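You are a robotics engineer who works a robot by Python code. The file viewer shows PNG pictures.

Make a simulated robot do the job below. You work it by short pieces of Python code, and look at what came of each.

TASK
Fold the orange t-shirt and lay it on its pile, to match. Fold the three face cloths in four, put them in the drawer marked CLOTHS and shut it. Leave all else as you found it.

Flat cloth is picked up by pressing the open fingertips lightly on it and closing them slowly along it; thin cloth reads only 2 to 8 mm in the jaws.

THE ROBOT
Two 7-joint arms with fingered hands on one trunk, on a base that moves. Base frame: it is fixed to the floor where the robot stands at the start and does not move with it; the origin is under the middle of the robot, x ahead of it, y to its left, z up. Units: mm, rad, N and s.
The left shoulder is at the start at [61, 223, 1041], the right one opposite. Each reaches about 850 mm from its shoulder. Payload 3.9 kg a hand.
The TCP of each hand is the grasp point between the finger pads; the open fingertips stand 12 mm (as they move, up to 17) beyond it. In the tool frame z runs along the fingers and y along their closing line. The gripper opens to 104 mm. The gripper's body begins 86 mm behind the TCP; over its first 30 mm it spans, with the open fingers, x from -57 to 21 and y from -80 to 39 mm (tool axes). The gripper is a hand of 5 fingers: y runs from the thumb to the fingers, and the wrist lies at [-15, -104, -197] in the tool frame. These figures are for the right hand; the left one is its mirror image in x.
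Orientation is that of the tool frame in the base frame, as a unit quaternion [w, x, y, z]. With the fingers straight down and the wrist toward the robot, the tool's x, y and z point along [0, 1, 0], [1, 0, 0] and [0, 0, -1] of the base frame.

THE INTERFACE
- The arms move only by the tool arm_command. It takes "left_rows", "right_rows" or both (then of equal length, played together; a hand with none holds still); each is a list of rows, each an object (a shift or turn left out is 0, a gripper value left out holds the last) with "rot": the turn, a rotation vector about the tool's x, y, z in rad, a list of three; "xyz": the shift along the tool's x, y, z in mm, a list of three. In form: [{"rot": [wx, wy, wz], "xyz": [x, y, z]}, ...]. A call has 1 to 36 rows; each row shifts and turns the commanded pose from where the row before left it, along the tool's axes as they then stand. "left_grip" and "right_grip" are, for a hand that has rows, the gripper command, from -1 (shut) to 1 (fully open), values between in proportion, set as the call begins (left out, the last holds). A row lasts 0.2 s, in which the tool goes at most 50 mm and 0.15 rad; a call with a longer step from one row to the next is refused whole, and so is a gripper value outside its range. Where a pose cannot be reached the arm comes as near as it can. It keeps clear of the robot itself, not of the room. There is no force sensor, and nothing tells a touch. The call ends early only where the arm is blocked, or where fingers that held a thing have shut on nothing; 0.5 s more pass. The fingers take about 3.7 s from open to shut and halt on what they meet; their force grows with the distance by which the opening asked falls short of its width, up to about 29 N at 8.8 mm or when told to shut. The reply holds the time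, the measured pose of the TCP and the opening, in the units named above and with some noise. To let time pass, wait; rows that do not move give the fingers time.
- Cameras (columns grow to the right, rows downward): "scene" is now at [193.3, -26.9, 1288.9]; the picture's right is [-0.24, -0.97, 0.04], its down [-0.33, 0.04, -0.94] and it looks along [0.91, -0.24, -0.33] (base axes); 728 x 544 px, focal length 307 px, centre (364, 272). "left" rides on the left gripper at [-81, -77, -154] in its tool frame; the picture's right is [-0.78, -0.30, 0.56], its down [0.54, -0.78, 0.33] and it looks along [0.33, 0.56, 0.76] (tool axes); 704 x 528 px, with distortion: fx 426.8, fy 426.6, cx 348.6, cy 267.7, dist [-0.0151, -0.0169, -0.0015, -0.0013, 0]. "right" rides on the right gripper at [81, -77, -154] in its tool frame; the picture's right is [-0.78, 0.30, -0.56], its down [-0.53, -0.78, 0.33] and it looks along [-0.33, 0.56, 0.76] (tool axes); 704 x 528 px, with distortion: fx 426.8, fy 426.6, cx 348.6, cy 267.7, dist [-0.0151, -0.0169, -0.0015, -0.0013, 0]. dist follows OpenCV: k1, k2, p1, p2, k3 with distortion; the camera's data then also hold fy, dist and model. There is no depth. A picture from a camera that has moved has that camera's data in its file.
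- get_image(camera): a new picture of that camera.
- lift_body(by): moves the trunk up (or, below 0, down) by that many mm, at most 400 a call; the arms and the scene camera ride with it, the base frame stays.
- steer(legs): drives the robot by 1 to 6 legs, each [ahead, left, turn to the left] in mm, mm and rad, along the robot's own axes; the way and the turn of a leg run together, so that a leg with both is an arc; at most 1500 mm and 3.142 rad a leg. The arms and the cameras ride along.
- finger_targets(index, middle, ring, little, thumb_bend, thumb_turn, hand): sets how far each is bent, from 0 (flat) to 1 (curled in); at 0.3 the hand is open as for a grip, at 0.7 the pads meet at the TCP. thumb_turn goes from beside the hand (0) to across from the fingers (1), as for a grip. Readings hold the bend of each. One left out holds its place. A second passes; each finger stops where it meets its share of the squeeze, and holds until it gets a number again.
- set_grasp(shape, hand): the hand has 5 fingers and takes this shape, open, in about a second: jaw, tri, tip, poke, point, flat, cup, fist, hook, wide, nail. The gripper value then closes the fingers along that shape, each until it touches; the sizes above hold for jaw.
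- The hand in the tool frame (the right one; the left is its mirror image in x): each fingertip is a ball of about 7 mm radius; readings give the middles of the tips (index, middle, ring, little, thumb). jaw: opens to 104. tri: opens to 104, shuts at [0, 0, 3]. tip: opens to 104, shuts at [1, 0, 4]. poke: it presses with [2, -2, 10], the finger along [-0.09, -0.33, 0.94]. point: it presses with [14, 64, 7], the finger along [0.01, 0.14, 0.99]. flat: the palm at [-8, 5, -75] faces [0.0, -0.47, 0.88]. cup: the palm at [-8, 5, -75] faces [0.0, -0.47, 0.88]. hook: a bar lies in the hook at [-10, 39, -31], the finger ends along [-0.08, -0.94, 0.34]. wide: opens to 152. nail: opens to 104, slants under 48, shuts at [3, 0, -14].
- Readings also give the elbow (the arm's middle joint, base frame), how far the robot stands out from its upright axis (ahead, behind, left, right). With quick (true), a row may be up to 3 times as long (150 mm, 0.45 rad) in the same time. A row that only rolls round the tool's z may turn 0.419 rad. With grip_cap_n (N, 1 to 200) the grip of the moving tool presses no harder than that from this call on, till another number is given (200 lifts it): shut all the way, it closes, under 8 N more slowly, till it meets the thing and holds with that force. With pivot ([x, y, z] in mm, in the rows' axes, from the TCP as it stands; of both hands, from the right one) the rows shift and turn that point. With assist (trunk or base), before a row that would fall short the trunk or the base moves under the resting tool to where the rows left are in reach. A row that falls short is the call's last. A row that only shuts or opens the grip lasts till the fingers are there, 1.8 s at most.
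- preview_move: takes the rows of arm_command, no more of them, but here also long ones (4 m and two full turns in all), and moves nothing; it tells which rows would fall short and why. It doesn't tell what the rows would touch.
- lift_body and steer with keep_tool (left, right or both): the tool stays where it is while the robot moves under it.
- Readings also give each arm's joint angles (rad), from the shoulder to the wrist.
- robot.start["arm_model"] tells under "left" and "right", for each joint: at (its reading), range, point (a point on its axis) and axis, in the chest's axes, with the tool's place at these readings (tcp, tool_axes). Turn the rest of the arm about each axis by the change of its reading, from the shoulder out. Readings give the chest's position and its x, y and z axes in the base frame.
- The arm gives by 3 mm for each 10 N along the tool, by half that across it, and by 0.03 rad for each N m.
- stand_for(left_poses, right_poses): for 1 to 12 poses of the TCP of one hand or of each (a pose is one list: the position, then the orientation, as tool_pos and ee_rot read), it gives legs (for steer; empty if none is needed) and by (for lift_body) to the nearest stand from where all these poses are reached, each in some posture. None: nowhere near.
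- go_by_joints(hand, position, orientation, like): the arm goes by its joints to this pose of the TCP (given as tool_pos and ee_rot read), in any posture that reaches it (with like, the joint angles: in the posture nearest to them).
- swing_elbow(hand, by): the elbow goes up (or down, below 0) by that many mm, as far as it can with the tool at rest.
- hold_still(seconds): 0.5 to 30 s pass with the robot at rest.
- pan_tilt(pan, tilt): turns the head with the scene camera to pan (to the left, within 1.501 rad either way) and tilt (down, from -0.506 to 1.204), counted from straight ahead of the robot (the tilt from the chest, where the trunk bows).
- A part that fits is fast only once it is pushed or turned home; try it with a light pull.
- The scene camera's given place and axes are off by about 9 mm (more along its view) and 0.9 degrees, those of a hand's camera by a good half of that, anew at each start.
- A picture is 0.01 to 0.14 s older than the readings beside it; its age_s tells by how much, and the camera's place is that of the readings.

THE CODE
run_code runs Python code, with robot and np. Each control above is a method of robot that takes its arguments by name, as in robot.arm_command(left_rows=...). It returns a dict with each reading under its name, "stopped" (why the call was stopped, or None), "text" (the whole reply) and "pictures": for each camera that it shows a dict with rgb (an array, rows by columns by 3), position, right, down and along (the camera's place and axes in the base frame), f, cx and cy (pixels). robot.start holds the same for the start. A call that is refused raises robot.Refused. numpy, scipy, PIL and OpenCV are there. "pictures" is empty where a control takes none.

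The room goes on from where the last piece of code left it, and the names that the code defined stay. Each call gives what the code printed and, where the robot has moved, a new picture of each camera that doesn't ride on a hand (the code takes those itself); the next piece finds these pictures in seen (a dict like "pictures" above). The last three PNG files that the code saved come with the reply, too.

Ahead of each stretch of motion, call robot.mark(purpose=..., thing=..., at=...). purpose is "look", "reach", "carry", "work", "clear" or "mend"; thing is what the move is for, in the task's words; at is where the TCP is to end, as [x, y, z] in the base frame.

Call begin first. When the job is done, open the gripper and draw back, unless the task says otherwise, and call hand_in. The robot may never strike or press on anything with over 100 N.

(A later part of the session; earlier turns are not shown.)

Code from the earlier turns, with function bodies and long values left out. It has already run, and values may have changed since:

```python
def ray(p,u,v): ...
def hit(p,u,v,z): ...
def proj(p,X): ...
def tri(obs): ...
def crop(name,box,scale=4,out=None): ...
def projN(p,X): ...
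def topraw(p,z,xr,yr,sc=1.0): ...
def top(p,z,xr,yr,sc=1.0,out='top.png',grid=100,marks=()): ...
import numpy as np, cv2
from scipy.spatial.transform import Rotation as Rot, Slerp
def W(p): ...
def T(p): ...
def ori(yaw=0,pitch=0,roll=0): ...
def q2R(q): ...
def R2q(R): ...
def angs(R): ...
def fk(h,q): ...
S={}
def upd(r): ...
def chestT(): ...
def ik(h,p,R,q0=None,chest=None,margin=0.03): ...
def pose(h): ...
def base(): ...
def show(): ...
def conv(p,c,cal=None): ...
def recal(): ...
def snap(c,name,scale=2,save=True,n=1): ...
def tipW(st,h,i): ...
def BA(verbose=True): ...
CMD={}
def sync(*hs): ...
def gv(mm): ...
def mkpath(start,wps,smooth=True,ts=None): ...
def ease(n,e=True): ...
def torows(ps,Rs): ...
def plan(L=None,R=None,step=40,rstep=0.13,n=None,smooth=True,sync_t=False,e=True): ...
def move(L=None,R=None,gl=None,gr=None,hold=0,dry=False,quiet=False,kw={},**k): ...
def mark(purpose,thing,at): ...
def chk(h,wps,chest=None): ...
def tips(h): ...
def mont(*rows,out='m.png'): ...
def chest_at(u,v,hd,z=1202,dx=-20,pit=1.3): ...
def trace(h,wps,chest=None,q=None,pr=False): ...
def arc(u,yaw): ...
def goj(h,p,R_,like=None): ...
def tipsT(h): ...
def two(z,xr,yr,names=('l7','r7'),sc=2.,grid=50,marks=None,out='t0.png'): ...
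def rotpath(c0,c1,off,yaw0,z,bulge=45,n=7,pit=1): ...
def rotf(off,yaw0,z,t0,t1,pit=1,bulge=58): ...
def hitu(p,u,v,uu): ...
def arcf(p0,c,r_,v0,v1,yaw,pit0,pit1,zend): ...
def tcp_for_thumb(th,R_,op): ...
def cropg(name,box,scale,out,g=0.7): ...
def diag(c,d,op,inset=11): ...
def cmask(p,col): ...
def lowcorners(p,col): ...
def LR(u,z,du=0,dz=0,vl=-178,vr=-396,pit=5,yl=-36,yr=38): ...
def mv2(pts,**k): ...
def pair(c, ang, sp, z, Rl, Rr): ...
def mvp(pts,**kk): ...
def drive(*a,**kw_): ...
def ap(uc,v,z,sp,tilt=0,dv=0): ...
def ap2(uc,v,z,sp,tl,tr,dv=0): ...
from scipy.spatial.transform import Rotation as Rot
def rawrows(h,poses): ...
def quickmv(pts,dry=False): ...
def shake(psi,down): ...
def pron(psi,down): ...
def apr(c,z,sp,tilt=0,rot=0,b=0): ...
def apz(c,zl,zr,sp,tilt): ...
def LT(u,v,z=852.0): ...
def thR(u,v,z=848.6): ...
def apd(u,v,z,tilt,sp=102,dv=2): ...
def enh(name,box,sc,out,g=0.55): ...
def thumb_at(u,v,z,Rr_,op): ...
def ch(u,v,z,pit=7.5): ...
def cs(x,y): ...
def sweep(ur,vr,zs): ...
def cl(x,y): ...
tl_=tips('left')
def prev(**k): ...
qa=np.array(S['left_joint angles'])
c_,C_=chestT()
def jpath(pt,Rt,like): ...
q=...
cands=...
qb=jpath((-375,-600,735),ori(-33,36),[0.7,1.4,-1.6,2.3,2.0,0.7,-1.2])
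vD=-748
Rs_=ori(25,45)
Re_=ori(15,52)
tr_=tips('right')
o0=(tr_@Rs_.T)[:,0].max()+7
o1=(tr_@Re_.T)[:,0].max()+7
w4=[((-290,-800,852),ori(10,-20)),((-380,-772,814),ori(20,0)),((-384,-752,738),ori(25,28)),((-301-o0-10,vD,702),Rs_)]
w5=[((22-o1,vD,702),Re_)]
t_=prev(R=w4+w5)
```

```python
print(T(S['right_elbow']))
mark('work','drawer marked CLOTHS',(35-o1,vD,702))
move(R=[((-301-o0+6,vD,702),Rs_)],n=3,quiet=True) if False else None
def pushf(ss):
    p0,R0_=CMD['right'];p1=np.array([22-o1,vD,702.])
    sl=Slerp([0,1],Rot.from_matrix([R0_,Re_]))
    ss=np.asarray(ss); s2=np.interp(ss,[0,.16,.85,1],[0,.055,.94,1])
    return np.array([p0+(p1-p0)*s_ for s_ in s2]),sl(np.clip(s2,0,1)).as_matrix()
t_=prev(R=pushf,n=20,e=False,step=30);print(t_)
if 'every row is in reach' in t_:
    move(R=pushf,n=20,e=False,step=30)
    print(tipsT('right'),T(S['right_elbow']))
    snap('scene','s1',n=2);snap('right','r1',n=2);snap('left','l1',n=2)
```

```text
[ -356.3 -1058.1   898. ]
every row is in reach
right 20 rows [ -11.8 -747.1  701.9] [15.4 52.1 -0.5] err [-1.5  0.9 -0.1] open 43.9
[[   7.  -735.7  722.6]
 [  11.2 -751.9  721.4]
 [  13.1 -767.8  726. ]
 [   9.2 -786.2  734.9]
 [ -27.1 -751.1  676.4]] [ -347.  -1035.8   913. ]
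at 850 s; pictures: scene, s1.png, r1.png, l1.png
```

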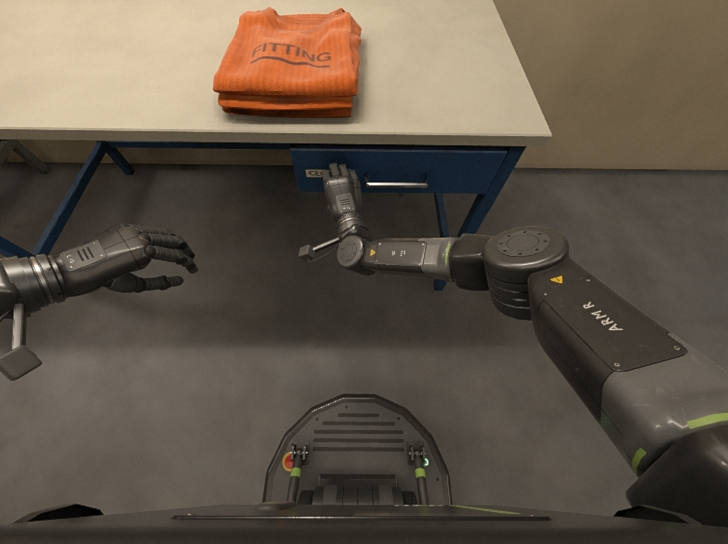

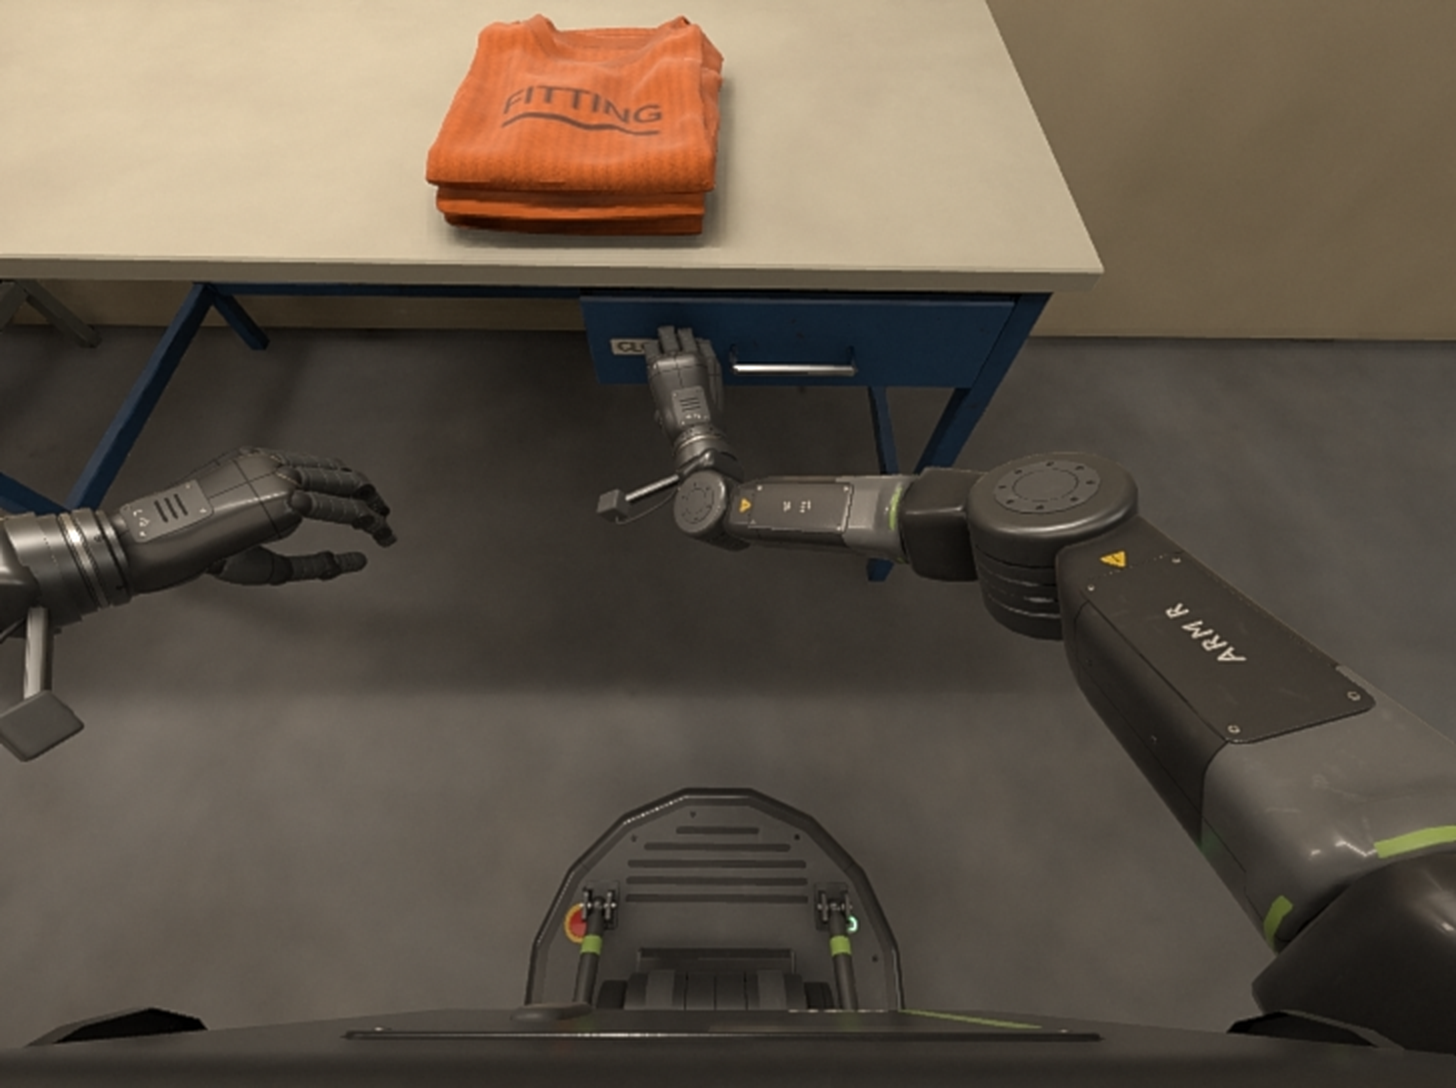

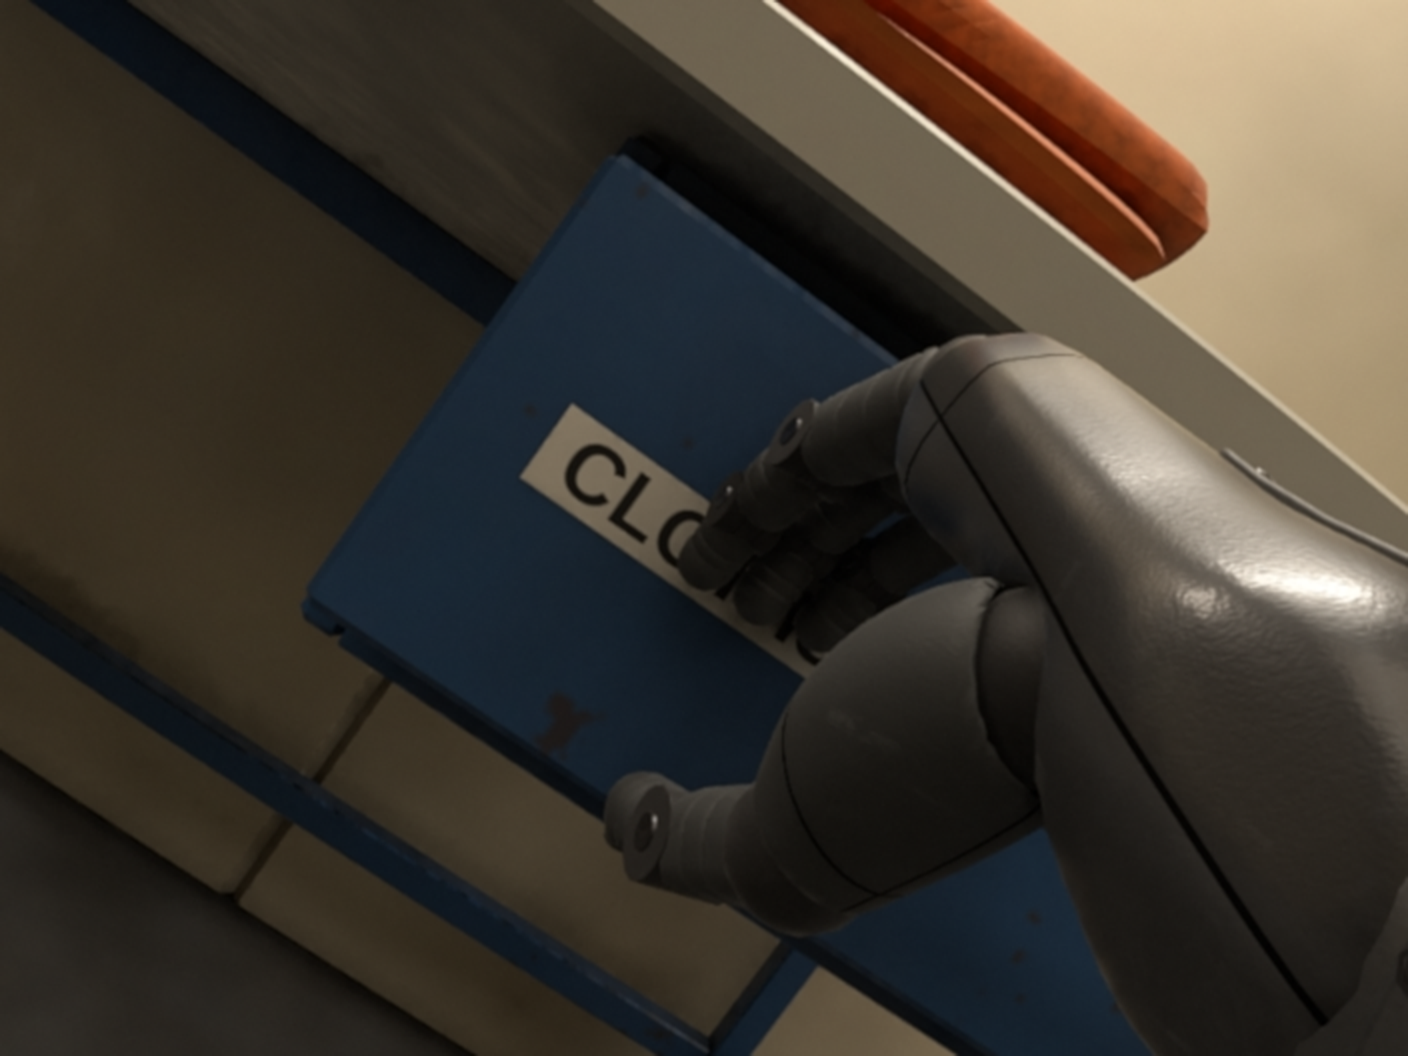

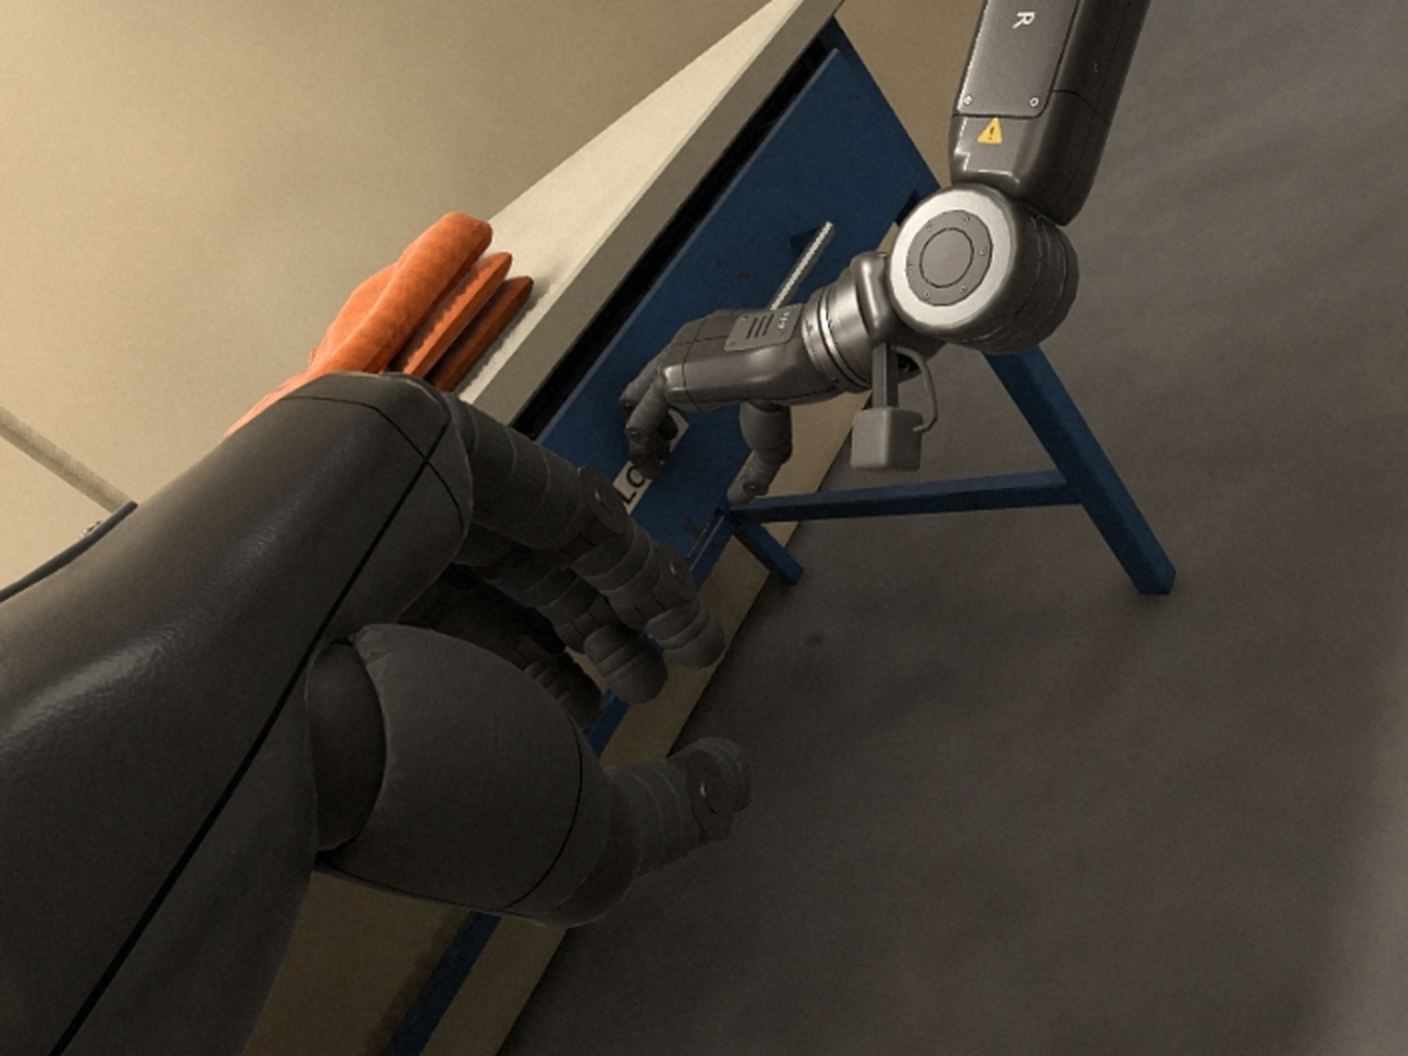

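```python
u_=CMD['right'][0][0]
for du in(12,4,3,3):
    u_+=du
    move(R=[((u_,vD,702),Re_)],n=3 if du>5 else 1)
    er=pose('right')[0][0]-u_; tp=tipsT('right'); print('cmd',round(u_,1),'err',round(er,1),'tips u',tp[:4,0].round(1))
    if er<-3.0 or S['stopped']: break
snap('scene','s1',n=2,save=False);snap('right','r2',n=2);snap('left','l2',n=2,save=False)
enh('s1',(270,120,540,220),5,'c.png',0.6)
```

```text
right 3 rows [   0.7 -746.6  702.2] [15.2 52.2 -0.5] err [-1.1  1.4  0.2] open 43.9
cmd 1.8 err -1.1 tips u [19.4 23.6 24.8 21.5]
right 1 rows [   4.  -746.4  702. ] [15.2 52.2 -0.5] err [-1.8  1.6  0. ] open 43.9
cmd 5.8 err -1.8 tips u [22.7 26.9 29.2 24.8]
right 1 rows [   5.4 -746.8  703. ] [15.3 52.5 -0.7] err [-3.3  1.2  1. ] open 43.9
cmd 8.8 err -3.3 tips u [24.1 28.3 29.3 26.1]
at 852 s; pictures: scene, r2.png, c.png
```

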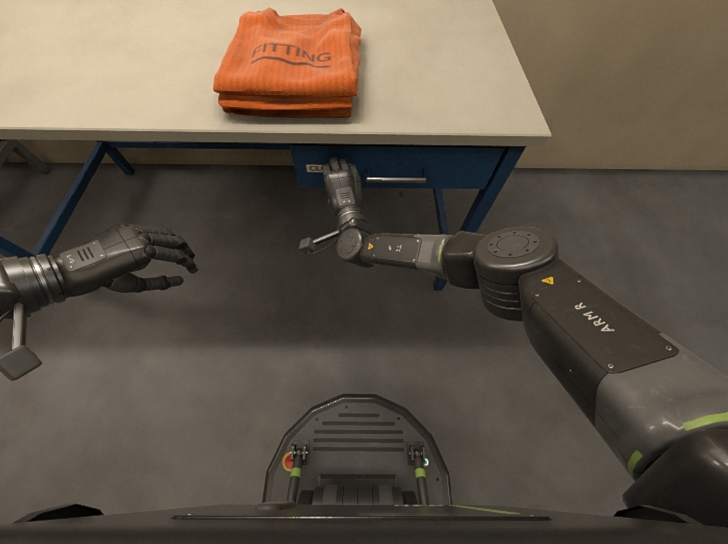

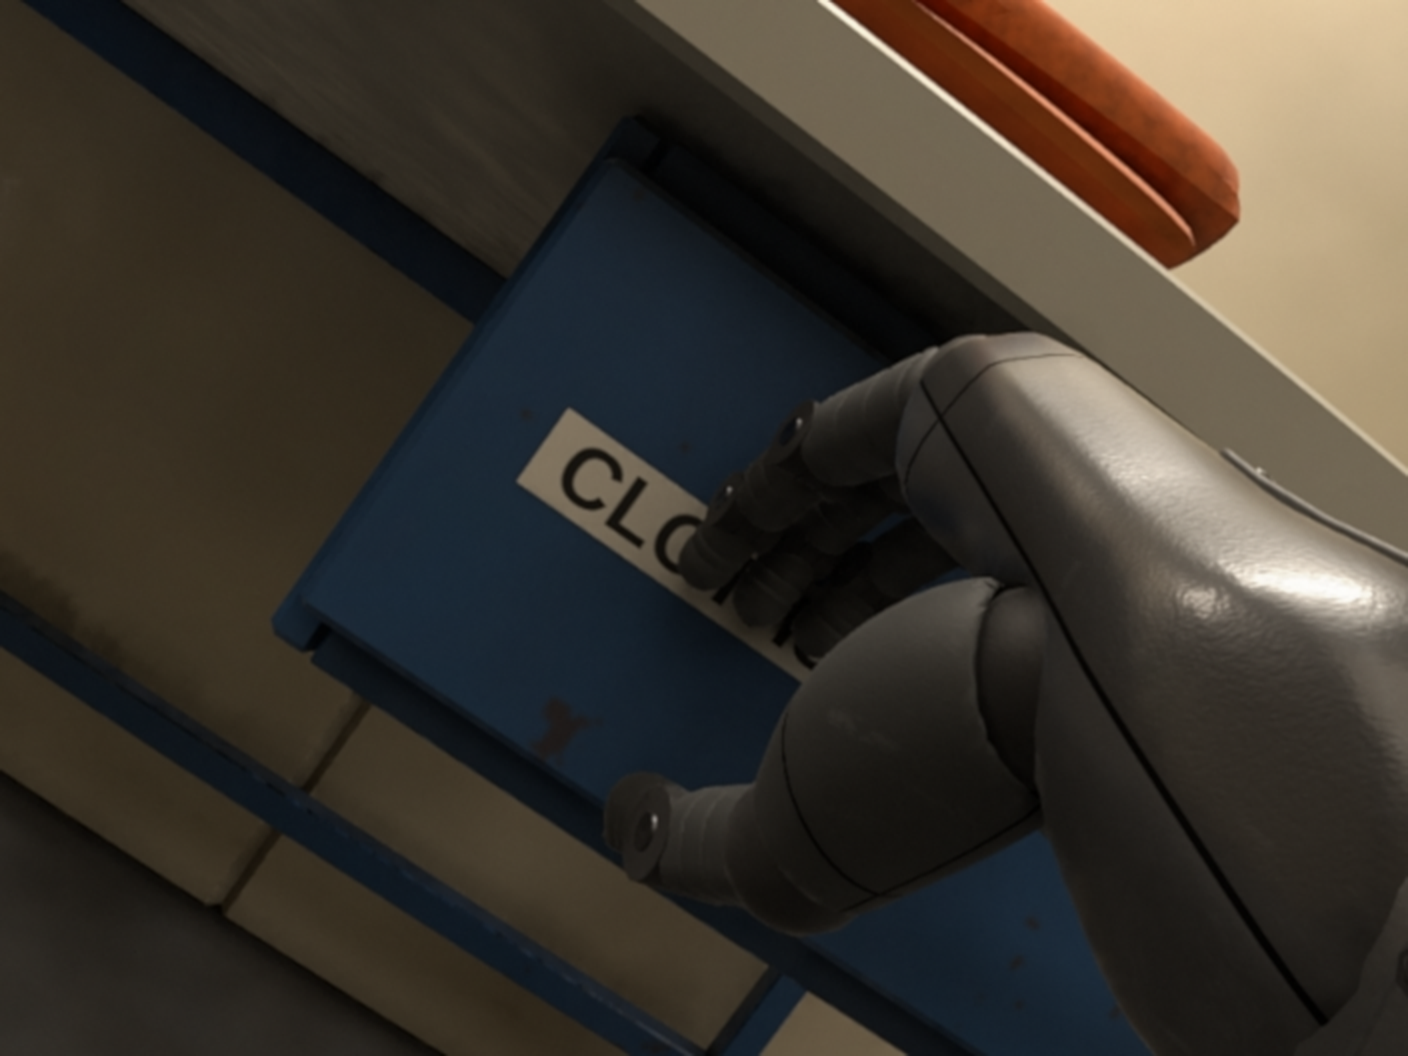

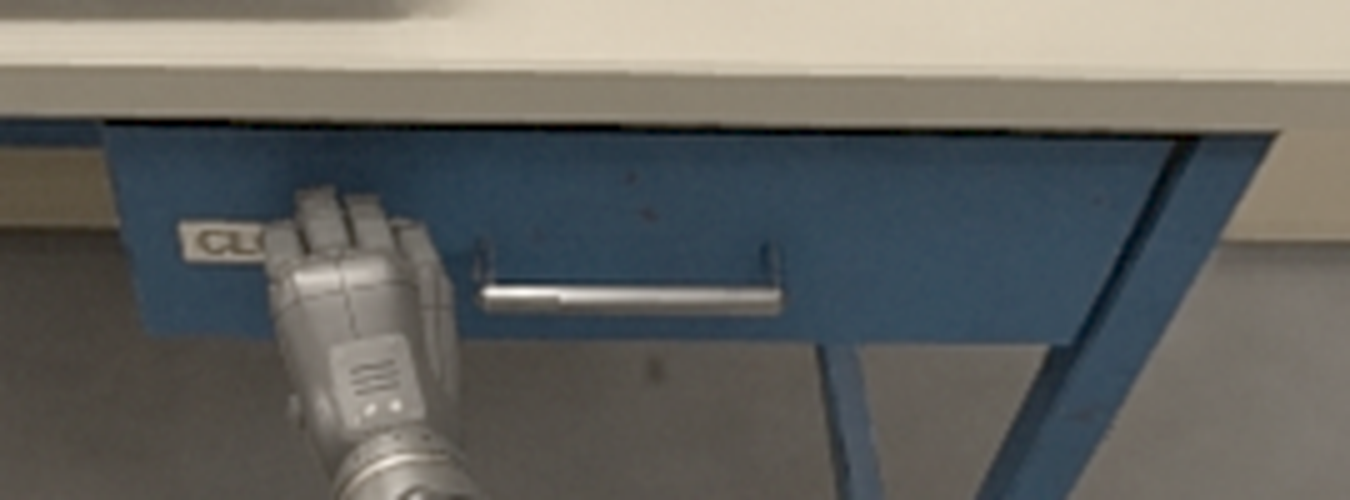

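```python
wr=[((-50,vD-4,704),Re_),((-190,-860,740),ori(20,45))]
t_=prev(R=wr);print(t_)
if 'every row is in reach' in t_:
    mark('clear','drawer marked CLOTHS',(-190,-860,740))
    pl_=CMD['left']
    move(R=wr,L=[(pl_[0]+np.array([-0.5,0.5,0]),pl_[1])],gl=100,gr=100,n=14,step=30)
    show()
    snap('scene','s1',n=3);snap('right','r2',n=2,save=False);snap('left','l2',n=2,save=False);mont(('l2','r2'))
    enh('s1',(190,0,560,210),4,'c.png',0.8)
```

```text
every row is in reach
left 14 rows [-310.2 -538.8  829.2] [-48.   25.1   0.1] err [ 0.3  0.7 -0.8] open 97.6
right 14 rows [-190.3 -858.7  740.2] [20.2 45.1  0. ] err [-0.3  1.3  0.2] open 98.0
left [-310.2 -538.8  829.2] [-48.   25.1   0.1] open 97.6 q [1.2, 1.74, -1.58, 2.24, 2.64, -0.26, -1.46] elb [-660.4 -272.1 1098.1]
right [-190.3 -858.7  740.2] [20.2 45.1  0. ] open 98.0 q [1.28, 0.58, -2.09, 1.98, -0.69, -1.28, 2.03] elb [ -375.1 -1210.5   955. ]
base [-673.4 -822.6   -0.4] chest [-667.8 -820.2 1085. ] pitch 7.4 trunk [-201.0, 190.0] t 855.5 None
at 855 s; pictures: scene, s1.png, m.png, c.png
```

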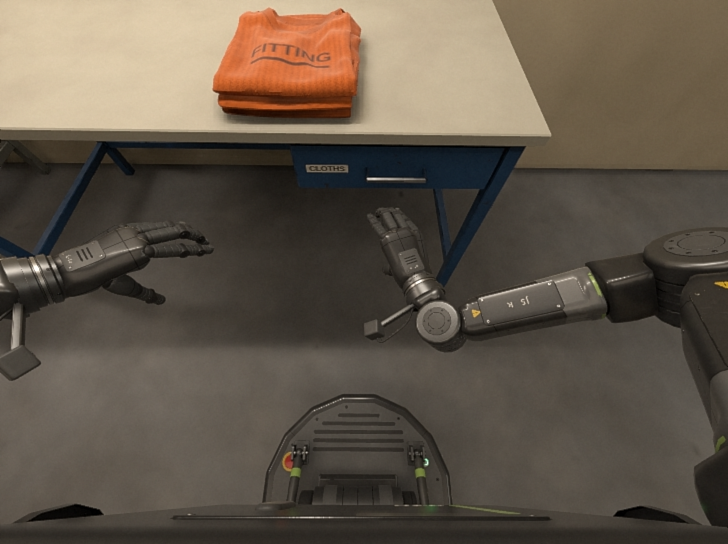

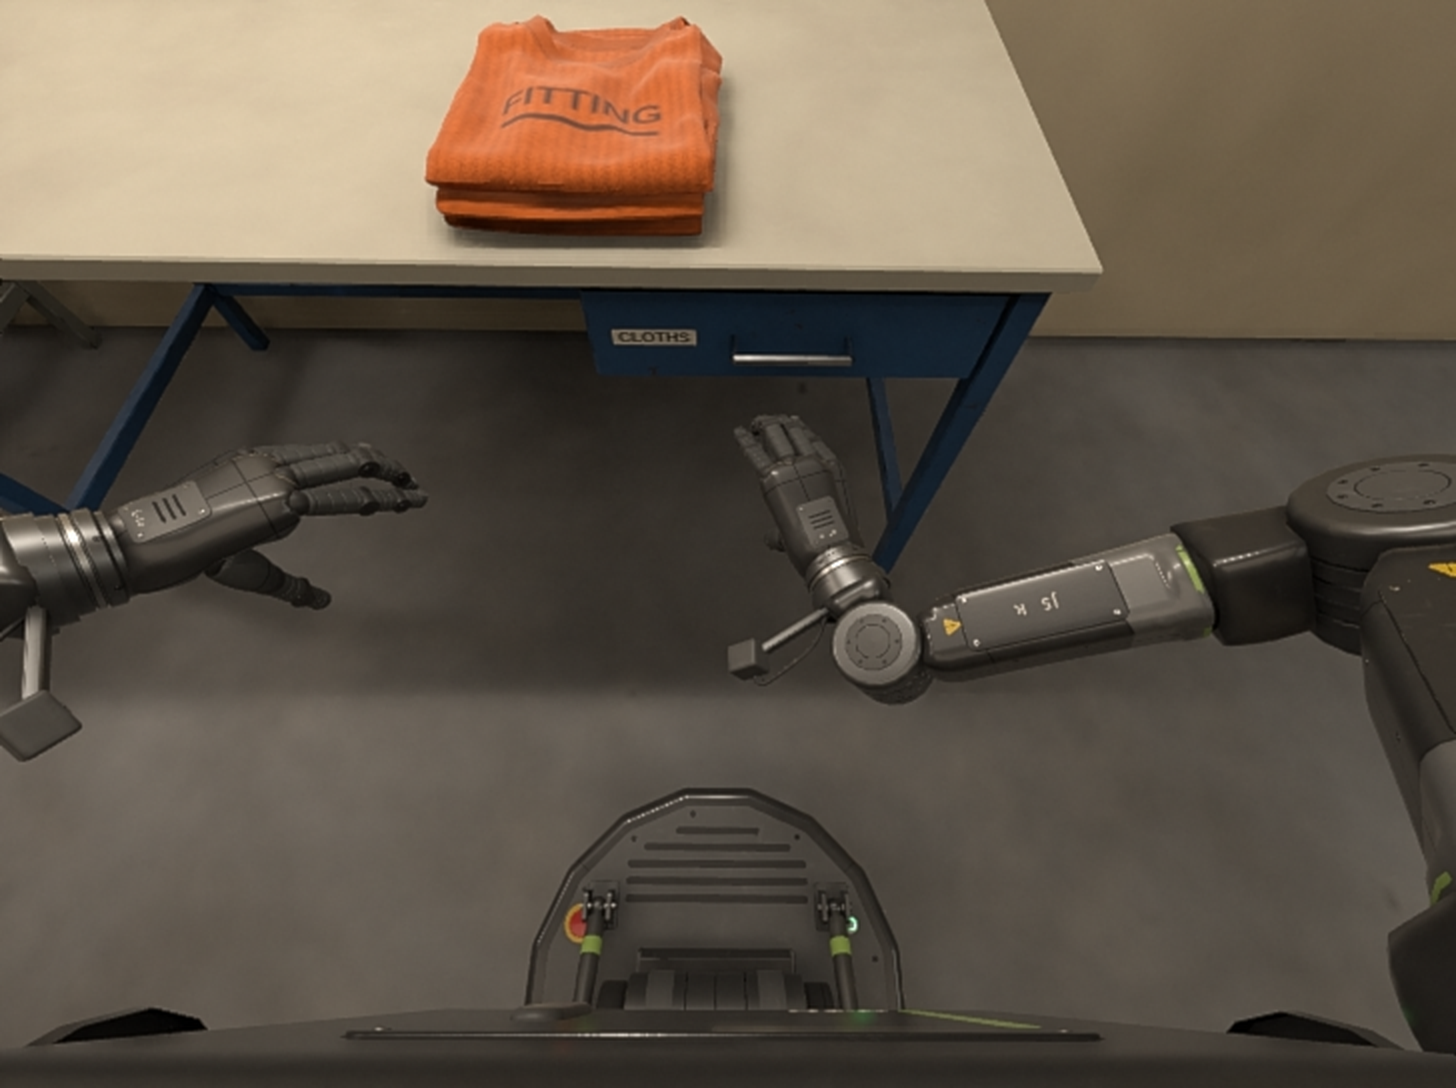

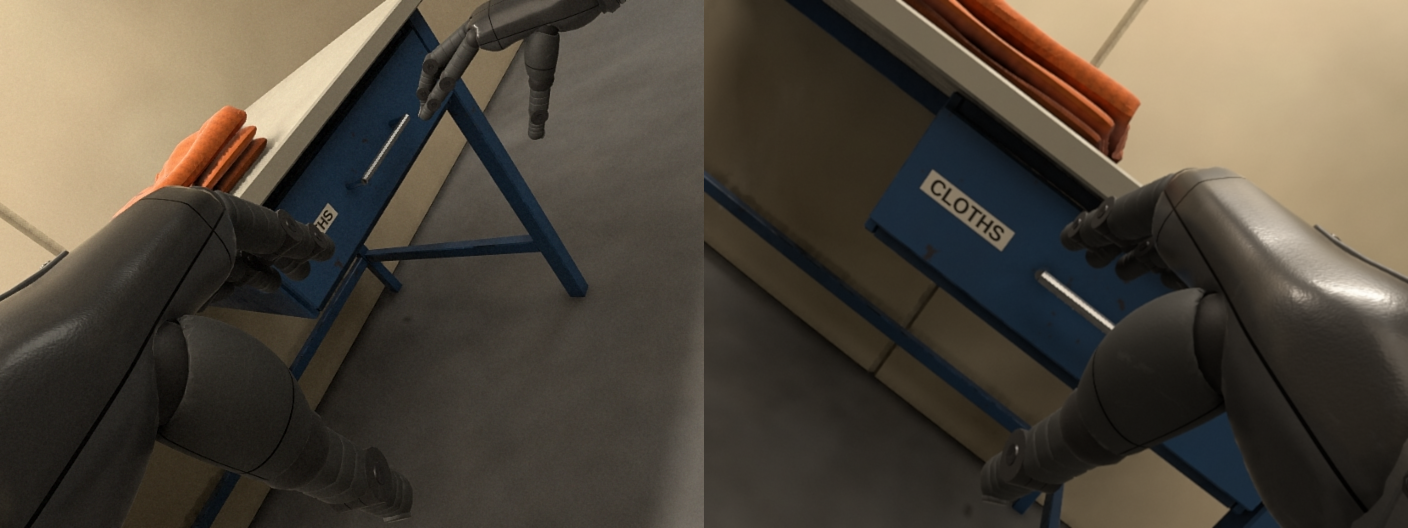

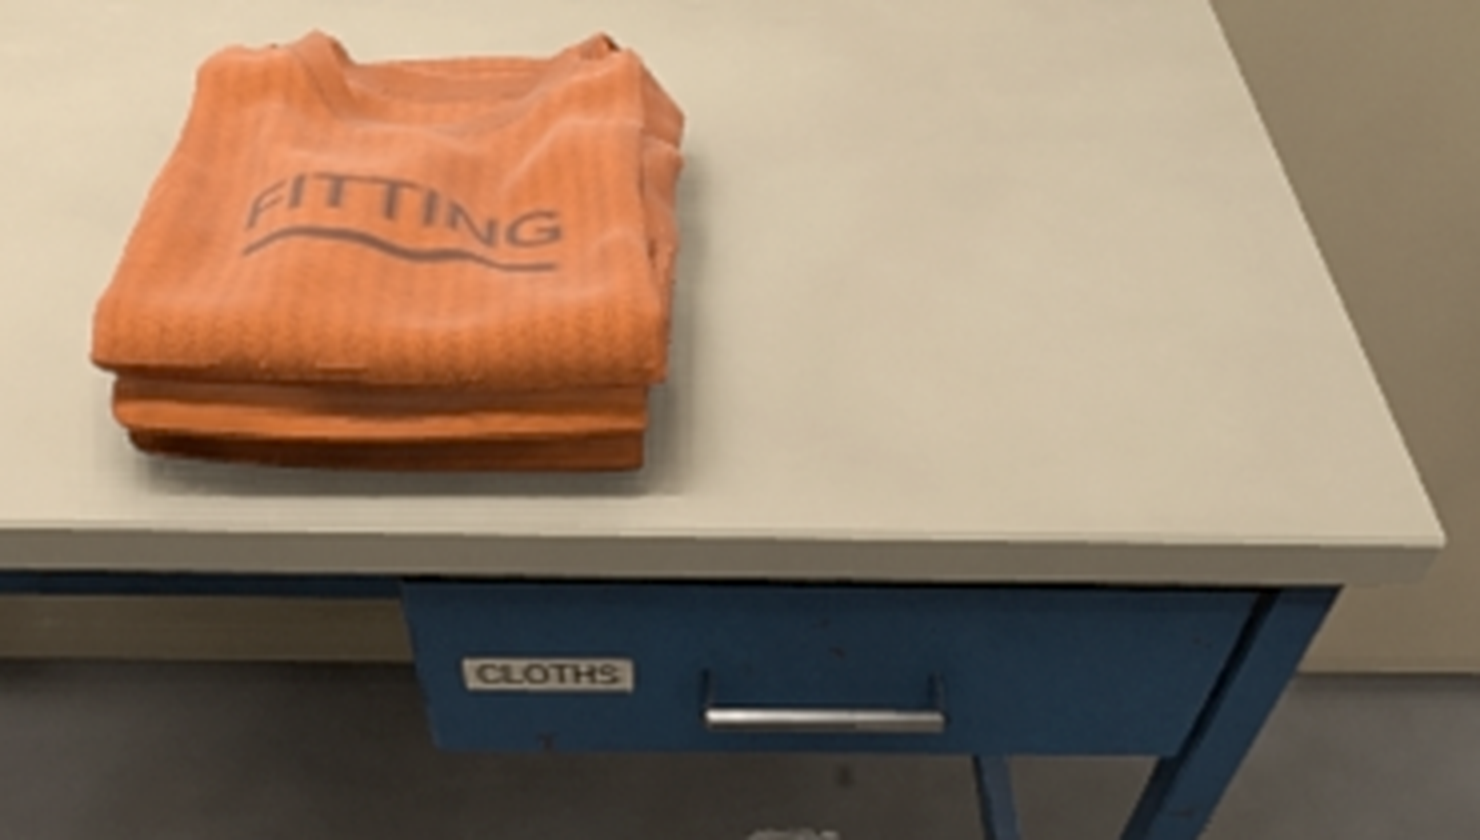

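Request:
hand_in()

```text
Handed in.
```

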